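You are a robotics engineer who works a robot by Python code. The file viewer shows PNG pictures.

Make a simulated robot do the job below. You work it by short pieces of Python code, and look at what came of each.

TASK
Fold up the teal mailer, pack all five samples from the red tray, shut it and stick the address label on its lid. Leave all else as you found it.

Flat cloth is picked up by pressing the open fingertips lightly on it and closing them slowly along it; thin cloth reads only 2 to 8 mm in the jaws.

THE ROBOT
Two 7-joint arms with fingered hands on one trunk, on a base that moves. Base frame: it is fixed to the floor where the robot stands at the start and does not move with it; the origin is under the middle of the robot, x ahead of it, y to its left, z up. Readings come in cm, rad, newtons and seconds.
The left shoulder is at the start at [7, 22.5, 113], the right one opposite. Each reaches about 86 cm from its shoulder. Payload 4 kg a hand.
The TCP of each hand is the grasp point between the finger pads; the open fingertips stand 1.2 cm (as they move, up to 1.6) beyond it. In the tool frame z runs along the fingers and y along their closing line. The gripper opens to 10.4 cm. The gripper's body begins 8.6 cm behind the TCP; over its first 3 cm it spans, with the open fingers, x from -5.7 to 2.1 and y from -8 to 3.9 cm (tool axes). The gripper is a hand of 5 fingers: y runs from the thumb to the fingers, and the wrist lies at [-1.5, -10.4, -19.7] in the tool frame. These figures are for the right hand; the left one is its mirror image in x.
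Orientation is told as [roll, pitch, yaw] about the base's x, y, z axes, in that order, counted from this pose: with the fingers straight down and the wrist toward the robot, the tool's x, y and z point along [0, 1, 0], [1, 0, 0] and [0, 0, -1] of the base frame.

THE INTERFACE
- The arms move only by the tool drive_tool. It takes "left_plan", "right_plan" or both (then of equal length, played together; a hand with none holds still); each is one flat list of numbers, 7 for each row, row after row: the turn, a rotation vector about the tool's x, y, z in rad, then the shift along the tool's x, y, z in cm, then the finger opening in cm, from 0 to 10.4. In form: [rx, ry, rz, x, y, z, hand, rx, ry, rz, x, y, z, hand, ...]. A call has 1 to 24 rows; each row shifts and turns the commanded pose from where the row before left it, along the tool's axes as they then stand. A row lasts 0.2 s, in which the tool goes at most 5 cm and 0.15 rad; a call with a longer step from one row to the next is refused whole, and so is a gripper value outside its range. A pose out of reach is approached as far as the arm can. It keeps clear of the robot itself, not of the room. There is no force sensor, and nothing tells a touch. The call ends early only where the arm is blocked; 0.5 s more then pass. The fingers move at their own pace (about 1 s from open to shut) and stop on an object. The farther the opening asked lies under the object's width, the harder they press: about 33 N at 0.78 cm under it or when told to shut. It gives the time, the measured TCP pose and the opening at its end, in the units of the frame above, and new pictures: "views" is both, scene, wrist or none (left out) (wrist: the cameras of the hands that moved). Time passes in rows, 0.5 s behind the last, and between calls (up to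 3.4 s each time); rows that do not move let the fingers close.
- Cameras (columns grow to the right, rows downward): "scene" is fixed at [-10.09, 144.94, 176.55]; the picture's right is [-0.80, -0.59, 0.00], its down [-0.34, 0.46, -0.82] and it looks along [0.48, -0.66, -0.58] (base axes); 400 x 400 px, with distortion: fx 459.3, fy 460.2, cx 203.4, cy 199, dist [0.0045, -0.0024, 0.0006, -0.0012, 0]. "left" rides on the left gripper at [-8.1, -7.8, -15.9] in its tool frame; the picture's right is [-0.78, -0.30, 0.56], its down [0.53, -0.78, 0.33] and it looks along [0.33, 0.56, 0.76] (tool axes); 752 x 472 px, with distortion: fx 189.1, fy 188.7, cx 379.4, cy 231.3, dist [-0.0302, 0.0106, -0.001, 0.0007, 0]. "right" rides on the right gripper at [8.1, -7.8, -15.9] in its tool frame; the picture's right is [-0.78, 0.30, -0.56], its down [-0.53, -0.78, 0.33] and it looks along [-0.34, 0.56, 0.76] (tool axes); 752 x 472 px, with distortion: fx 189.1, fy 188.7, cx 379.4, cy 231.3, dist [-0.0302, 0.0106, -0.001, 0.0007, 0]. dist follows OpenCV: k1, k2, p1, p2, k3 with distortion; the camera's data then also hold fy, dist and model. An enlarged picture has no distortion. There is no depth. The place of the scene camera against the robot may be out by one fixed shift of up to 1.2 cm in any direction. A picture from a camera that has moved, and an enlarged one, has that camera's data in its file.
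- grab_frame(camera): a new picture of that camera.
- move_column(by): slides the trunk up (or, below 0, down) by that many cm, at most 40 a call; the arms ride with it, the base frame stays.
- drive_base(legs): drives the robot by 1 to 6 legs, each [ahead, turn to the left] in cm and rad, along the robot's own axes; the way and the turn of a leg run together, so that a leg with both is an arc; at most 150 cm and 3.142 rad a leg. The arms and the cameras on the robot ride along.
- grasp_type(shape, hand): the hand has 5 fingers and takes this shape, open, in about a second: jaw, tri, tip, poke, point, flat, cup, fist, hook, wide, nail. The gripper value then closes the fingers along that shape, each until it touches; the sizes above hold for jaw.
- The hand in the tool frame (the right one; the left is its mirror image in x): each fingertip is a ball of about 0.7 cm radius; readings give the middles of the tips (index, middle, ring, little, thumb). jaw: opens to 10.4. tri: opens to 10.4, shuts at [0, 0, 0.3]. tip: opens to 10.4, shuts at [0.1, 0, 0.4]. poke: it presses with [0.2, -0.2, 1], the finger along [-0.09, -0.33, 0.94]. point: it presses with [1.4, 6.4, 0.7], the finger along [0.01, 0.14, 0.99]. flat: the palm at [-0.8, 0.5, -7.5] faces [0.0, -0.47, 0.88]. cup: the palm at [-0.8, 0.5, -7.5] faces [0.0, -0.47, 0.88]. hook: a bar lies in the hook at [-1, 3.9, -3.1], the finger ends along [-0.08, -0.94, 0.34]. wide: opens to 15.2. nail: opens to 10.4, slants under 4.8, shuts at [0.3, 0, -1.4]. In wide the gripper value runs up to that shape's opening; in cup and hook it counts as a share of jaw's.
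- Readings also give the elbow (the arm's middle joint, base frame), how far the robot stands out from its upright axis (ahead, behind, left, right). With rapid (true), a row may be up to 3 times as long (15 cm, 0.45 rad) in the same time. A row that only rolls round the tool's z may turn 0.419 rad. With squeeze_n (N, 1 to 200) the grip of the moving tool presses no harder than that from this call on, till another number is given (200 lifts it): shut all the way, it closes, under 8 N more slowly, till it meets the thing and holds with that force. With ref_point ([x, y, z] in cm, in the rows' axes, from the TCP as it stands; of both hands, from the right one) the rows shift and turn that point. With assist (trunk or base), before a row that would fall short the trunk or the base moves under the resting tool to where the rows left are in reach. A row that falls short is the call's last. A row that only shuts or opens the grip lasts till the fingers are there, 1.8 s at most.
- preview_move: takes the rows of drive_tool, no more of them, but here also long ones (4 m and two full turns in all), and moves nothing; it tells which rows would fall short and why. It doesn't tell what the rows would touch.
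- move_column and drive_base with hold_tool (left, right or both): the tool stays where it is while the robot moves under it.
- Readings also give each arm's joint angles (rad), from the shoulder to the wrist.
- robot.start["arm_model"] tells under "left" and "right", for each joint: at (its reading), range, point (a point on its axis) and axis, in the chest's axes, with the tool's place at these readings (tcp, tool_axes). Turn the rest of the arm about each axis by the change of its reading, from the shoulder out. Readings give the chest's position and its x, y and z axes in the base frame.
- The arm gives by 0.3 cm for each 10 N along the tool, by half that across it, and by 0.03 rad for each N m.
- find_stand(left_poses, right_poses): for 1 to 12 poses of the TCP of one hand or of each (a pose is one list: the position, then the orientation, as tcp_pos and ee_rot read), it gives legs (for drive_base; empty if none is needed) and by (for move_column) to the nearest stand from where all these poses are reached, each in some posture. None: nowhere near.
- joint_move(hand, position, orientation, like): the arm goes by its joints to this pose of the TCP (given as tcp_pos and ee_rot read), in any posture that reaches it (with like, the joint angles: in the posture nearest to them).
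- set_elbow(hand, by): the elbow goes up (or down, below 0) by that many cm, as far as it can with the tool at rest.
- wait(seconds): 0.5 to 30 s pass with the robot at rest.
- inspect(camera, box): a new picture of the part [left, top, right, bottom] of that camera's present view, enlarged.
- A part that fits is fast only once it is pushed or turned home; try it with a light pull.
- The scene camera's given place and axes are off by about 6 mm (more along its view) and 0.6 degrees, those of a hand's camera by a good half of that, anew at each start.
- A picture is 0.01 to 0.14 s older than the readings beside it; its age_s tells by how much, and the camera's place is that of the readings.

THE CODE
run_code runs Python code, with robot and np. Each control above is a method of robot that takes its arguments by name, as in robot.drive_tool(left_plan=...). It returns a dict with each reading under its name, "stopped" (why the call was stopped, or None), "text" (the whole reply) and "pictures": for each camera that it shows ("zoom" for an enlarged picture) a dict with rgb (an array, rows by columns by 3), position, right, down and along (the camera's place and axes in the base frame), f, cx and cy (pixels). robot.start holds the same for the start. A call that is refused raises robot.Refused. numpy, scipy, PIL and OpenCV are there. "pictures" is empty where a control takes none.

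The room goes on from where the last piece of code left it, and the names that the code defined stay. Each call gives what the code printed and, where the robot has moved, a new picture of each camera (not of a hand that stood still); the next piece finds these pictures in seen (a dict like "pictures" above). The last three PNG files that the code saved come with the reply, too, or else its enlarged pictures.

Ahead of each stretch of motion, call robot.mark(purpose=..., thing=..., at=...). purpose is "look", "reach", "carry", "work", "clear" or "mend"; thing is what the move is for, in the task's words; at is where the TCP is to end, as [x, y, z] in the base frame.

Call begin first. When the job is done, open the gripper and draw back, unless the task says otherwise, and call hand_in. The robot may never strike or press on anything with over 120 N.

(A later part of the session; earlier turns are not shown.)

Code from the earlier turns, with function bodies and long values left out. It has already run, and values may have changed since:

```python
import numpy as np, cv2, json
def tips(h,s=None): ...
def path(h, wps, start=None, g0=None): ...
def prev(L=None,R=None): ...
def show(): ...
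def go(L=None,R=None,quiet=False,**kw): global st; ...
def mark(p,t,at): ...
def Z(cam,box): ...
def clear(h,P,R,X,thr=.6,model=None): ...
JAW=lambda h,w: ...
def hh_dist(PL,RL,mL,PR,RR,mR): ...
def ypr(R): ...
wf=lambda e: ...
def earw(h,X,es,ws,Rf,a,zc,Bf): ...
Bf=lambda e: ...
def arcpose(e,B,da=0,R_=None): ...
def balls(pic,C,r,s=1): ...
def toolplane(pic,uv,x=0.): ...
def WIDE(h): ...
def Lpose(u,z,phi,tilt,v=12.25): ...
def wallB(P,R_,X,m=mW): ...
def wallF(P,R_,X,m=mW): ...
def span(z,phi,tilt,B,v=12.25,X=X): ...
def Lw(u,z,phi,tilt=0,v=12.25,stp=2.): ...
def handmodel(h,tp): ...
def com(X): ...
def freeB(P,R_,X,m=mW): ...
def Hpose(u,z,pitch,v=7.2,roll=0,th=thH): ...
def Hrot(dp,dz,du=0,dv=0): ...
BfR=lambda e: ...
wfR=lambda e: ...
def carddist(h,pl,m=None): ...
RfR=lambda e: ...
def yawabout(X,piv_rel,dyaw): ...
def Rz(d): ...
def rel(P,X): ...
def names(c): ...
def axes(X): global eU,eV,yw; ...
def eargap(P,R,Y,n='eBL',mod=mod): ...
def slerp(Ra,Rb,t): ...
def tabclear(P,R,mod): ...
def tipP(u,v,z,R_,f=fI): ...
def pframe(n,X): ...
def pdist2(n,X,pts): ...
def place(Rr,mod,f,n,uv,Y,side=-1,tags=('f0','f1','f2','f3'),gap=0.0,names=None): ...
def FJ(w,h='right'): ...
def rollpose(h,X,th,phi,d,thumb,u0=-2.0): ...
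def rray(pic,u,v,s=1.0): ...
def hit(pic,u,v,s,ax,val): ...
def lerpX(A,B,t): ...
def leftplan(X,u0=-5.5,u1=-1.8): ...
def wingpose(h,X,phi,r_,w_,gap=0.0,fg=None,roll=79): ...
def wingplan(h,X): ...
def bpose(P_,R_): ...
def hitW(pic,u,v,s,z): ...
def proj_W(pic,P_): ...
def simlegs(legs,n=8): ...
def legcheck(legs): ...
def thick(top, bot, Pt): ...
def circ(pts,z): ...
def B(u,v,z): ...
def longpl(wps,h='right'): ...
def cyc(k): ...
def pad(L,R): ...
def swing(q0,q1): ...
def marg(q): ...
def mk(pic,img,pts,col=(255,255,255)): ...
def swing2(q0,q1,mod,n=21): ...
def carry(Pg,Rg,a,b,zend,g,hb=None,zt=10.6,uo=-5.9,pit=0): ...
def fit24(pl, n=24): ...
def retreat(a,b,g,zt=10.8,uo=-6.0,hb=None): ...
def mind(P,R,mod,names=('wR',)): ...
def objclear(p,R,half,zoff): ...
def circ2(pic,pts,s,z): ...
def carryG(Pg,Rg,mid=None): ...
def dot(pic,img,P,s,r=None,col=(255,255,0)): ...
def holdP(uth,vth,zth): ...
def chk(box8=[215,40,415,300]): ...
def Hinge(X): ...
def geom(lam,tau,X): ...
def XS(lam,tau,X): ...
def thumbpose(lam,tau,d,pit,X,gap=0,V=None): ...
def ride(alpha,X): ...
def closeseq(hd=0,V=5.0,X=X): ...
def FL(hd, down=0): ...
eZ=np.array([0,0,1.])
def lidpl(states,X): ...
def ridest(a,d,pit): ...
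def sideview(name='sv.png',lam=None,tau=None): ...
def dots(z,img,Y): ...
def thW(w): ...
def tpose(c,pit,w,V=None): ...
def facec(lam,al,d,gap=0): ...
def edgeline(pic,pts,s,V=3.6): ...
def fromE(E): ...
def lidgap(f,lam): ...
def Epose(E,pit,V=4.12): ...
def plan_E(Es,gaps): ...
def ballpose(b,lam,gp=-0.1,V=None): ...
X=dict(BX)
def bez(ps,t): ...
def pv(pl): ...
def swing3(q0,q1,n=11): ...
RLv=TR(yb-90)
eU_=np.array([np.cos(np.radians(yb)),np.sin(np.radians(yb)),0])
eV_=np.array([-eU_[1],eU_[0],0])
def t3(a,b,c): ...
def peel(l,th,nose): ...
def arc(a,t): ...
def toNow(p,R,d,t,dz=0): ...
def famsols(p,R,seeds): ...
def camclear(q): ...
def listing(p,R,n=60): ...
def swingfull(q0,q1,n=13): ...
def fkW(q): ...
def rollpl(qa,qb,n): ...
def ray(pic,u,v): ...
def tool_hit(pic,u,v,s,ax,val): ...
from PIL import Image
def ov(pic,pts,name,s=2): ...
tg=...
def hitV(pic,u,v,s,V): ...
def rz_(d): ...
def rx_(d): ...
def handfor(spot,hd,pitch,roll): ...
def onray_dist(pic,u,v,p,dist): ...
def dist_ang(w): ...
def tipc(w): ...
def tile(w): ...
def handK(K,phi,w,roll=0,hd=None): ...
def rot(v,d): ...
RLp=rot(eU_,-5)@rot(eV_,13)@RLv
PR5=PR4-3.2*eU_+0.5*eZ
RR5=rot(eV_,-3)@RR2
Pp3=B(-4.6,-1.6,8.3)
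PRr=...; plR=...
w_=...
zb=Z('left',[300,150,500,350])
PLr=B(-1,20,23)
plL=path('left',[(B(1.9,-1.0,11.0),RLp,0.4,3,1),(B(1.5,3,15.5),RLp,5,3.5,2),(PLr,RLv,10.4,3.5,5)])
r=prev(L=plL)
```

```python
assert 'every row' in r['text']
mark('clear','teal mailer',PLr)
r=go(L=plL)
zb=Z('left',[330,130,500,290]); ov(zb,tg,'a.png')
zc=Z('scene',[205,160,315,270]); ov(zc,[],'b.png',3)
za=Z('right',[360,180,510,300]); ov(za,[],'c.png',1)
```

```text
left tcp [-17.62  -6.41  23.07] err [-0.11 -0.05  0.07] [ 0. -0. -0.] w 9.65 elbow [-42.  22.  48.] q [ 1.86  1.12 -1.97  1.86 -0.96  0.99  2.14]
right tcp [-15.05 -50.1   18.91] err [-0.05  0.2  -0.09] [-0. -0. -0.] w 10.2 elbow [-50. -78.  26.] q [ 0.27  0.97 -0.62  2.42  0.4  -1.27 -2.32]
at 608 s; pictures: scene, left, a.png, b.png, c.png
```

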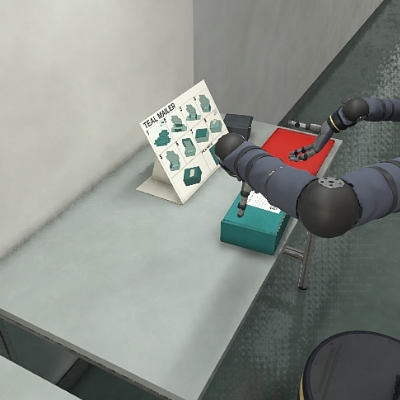

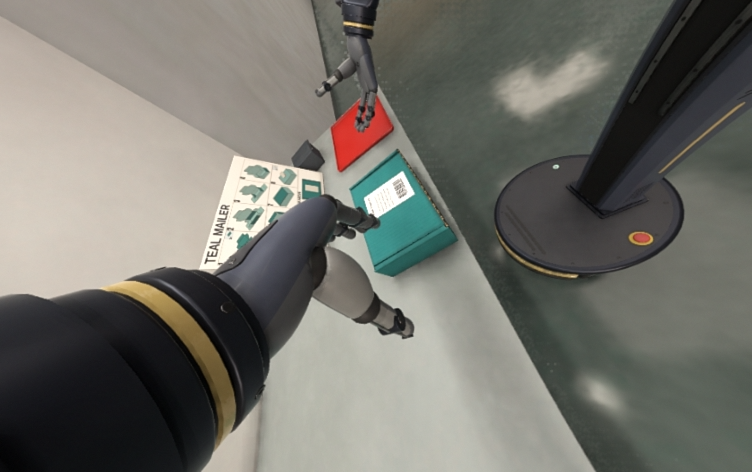

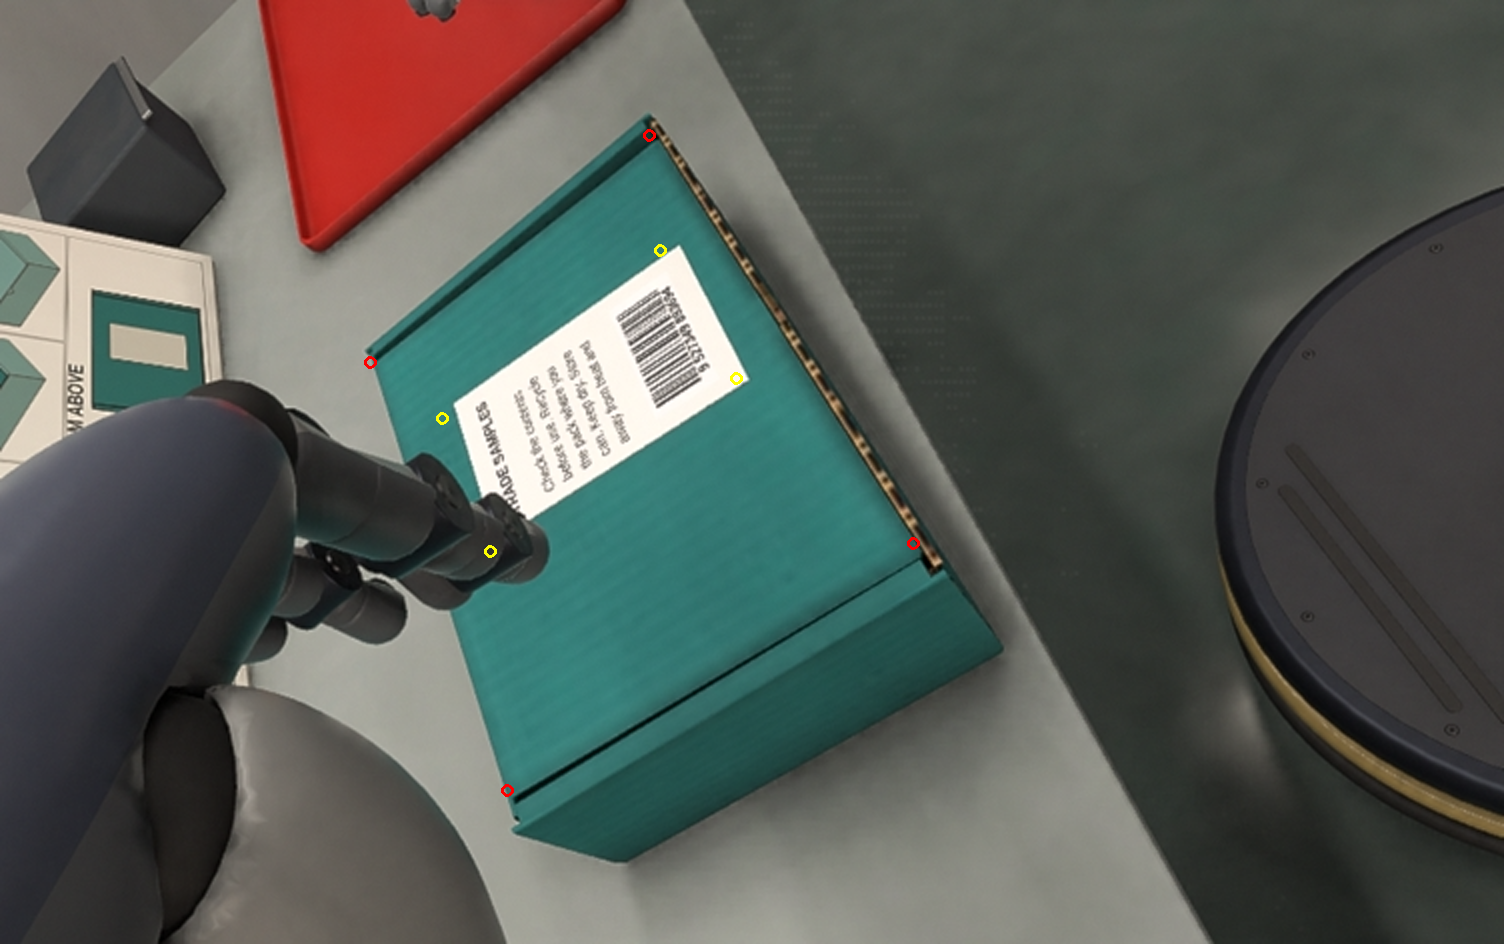

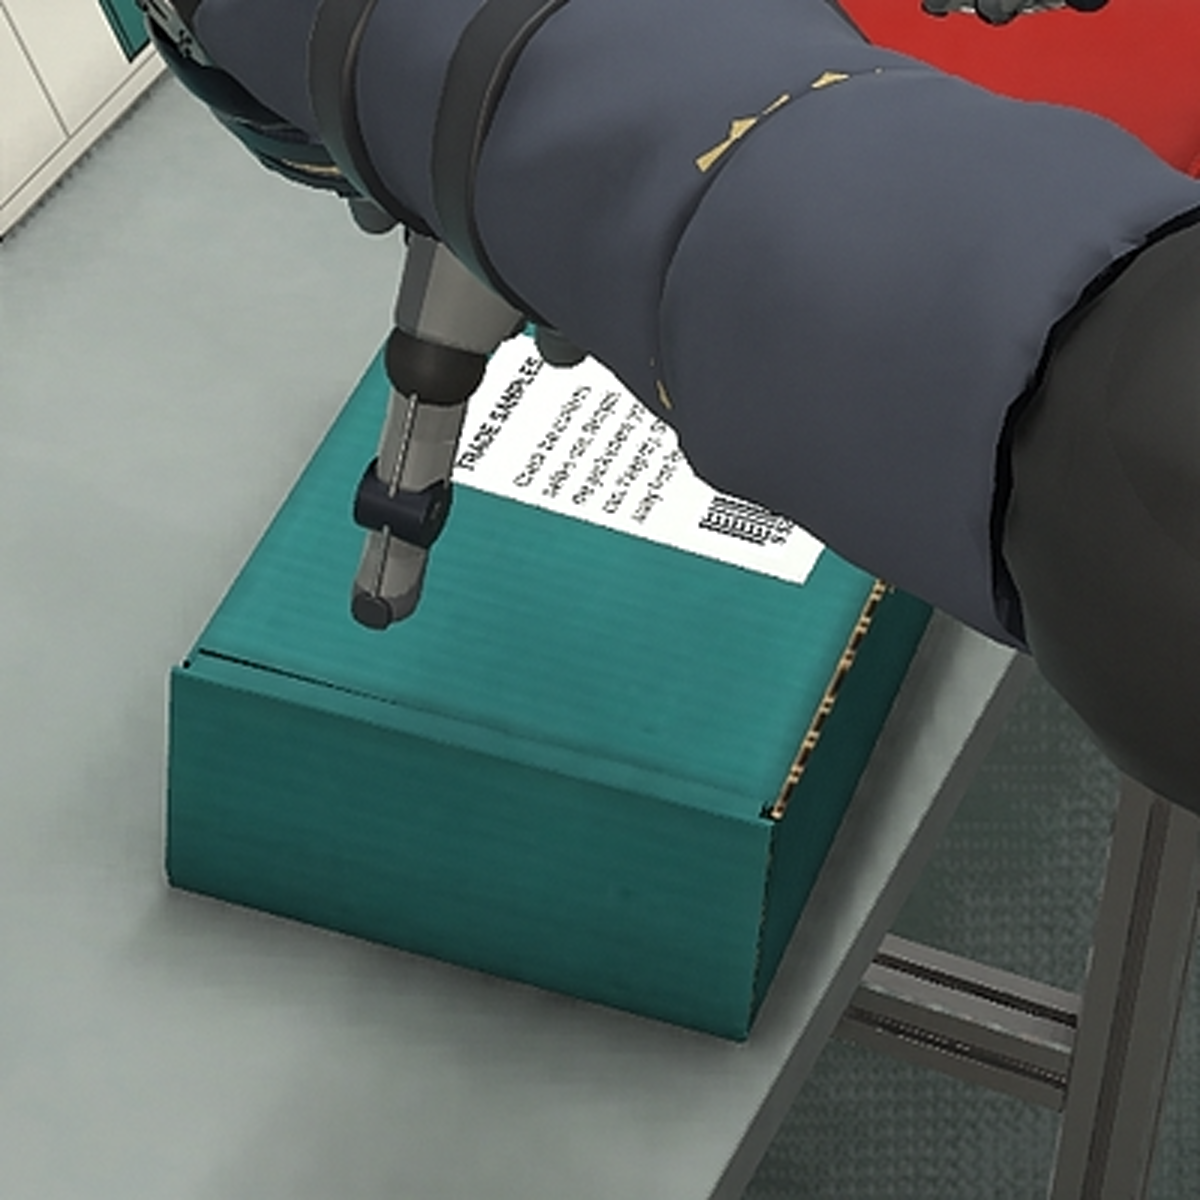

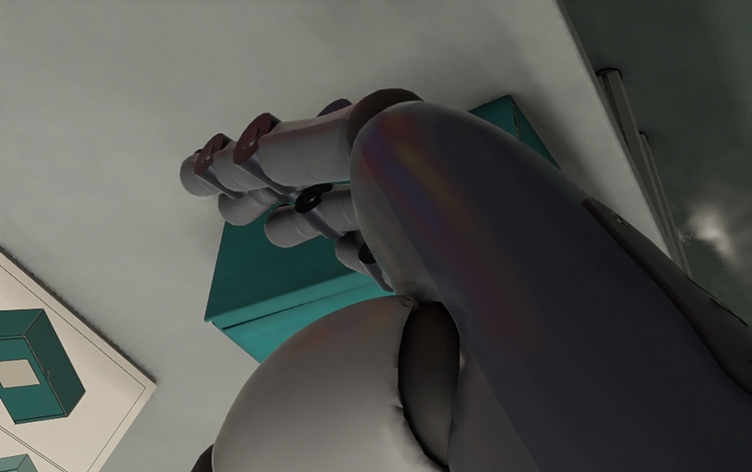

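```python
bc=np.array([rel(hitW(zb,u,v,2,7.85),X) for u,v in ((366,351),(649,114),(513,830),(942,570))]); print(bc.round(1)); c0=bc.mean(0)
lc=np.array([rel(hitW(zb,u,v,2,z),X) for u,v,z in ((454,404,7.8),(679,246,7.6),(748,380,7.6))]); print((lc-c0).round(1))
print('label centre',((lc[0]+lc[2])/2-c0).round(1),'skew',np.degrees(np.arctan2(lc[0,1]-lc[1,1],lc[0,0]-lc[1,0])).round(1))
g=robot.grab_frame(camera='right'); Image.fromarray(g['pictures']['right']['rgb']).save('a.png')
z=Z('left',[280,80,410,190]); ov(z,[],'b.png',1)
show()
```

```text
[[  8.2 -12.2   7.9]
 [ -8.2 -12.1   7.9]
 [  8.5  12.8   7.9]
 [ -8.   12.8   7.9]]
[[ 4.8 -6.  -0.1]
 [-6.5 -5.4 -0.2]
 [-6.1  2.2 -0.2]]
label centre [-0.7 -1.9 -0.2] skew -3.5
left tcp [-17.62  -6.41  23.07] err [-0.11 -0.05  0.07] [ 0. -0. -0.] w 9.65 elbow [-42.  22.  48.] q [ 1.86  1.12 -1.97  1.86 -0.96  0.99  2.14]
right tcp [-15.05 -50.1   18.91] err [-0.05  0.2  -0.09] [-0. -0. -0.] w 10.2 elbow [-50. -78.  26.] q [ 0.27  0.97 -0.62  2.42  0.4  -1.27 -2.32]
at 610 s; pictures: a.png, b.png
```

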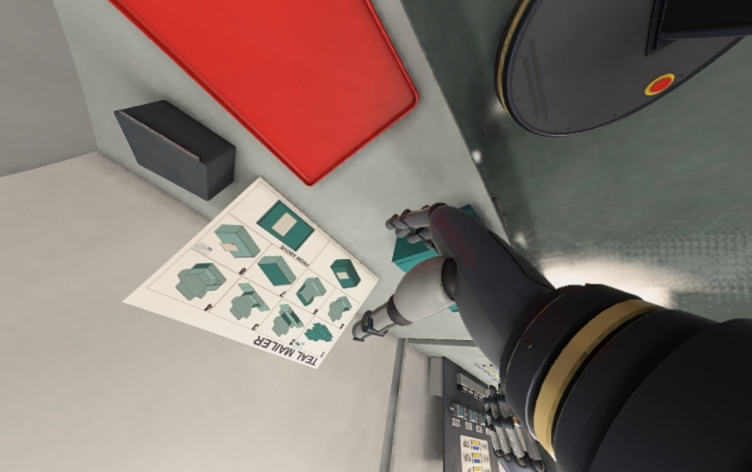

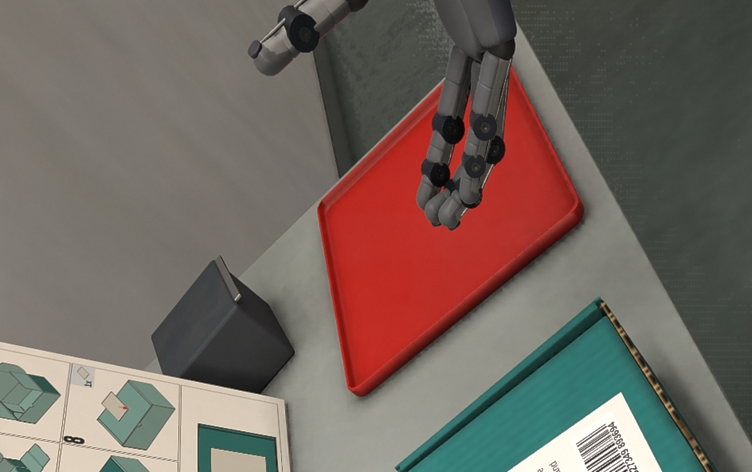

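Request:
hand_in()

```text
Handed in.
```

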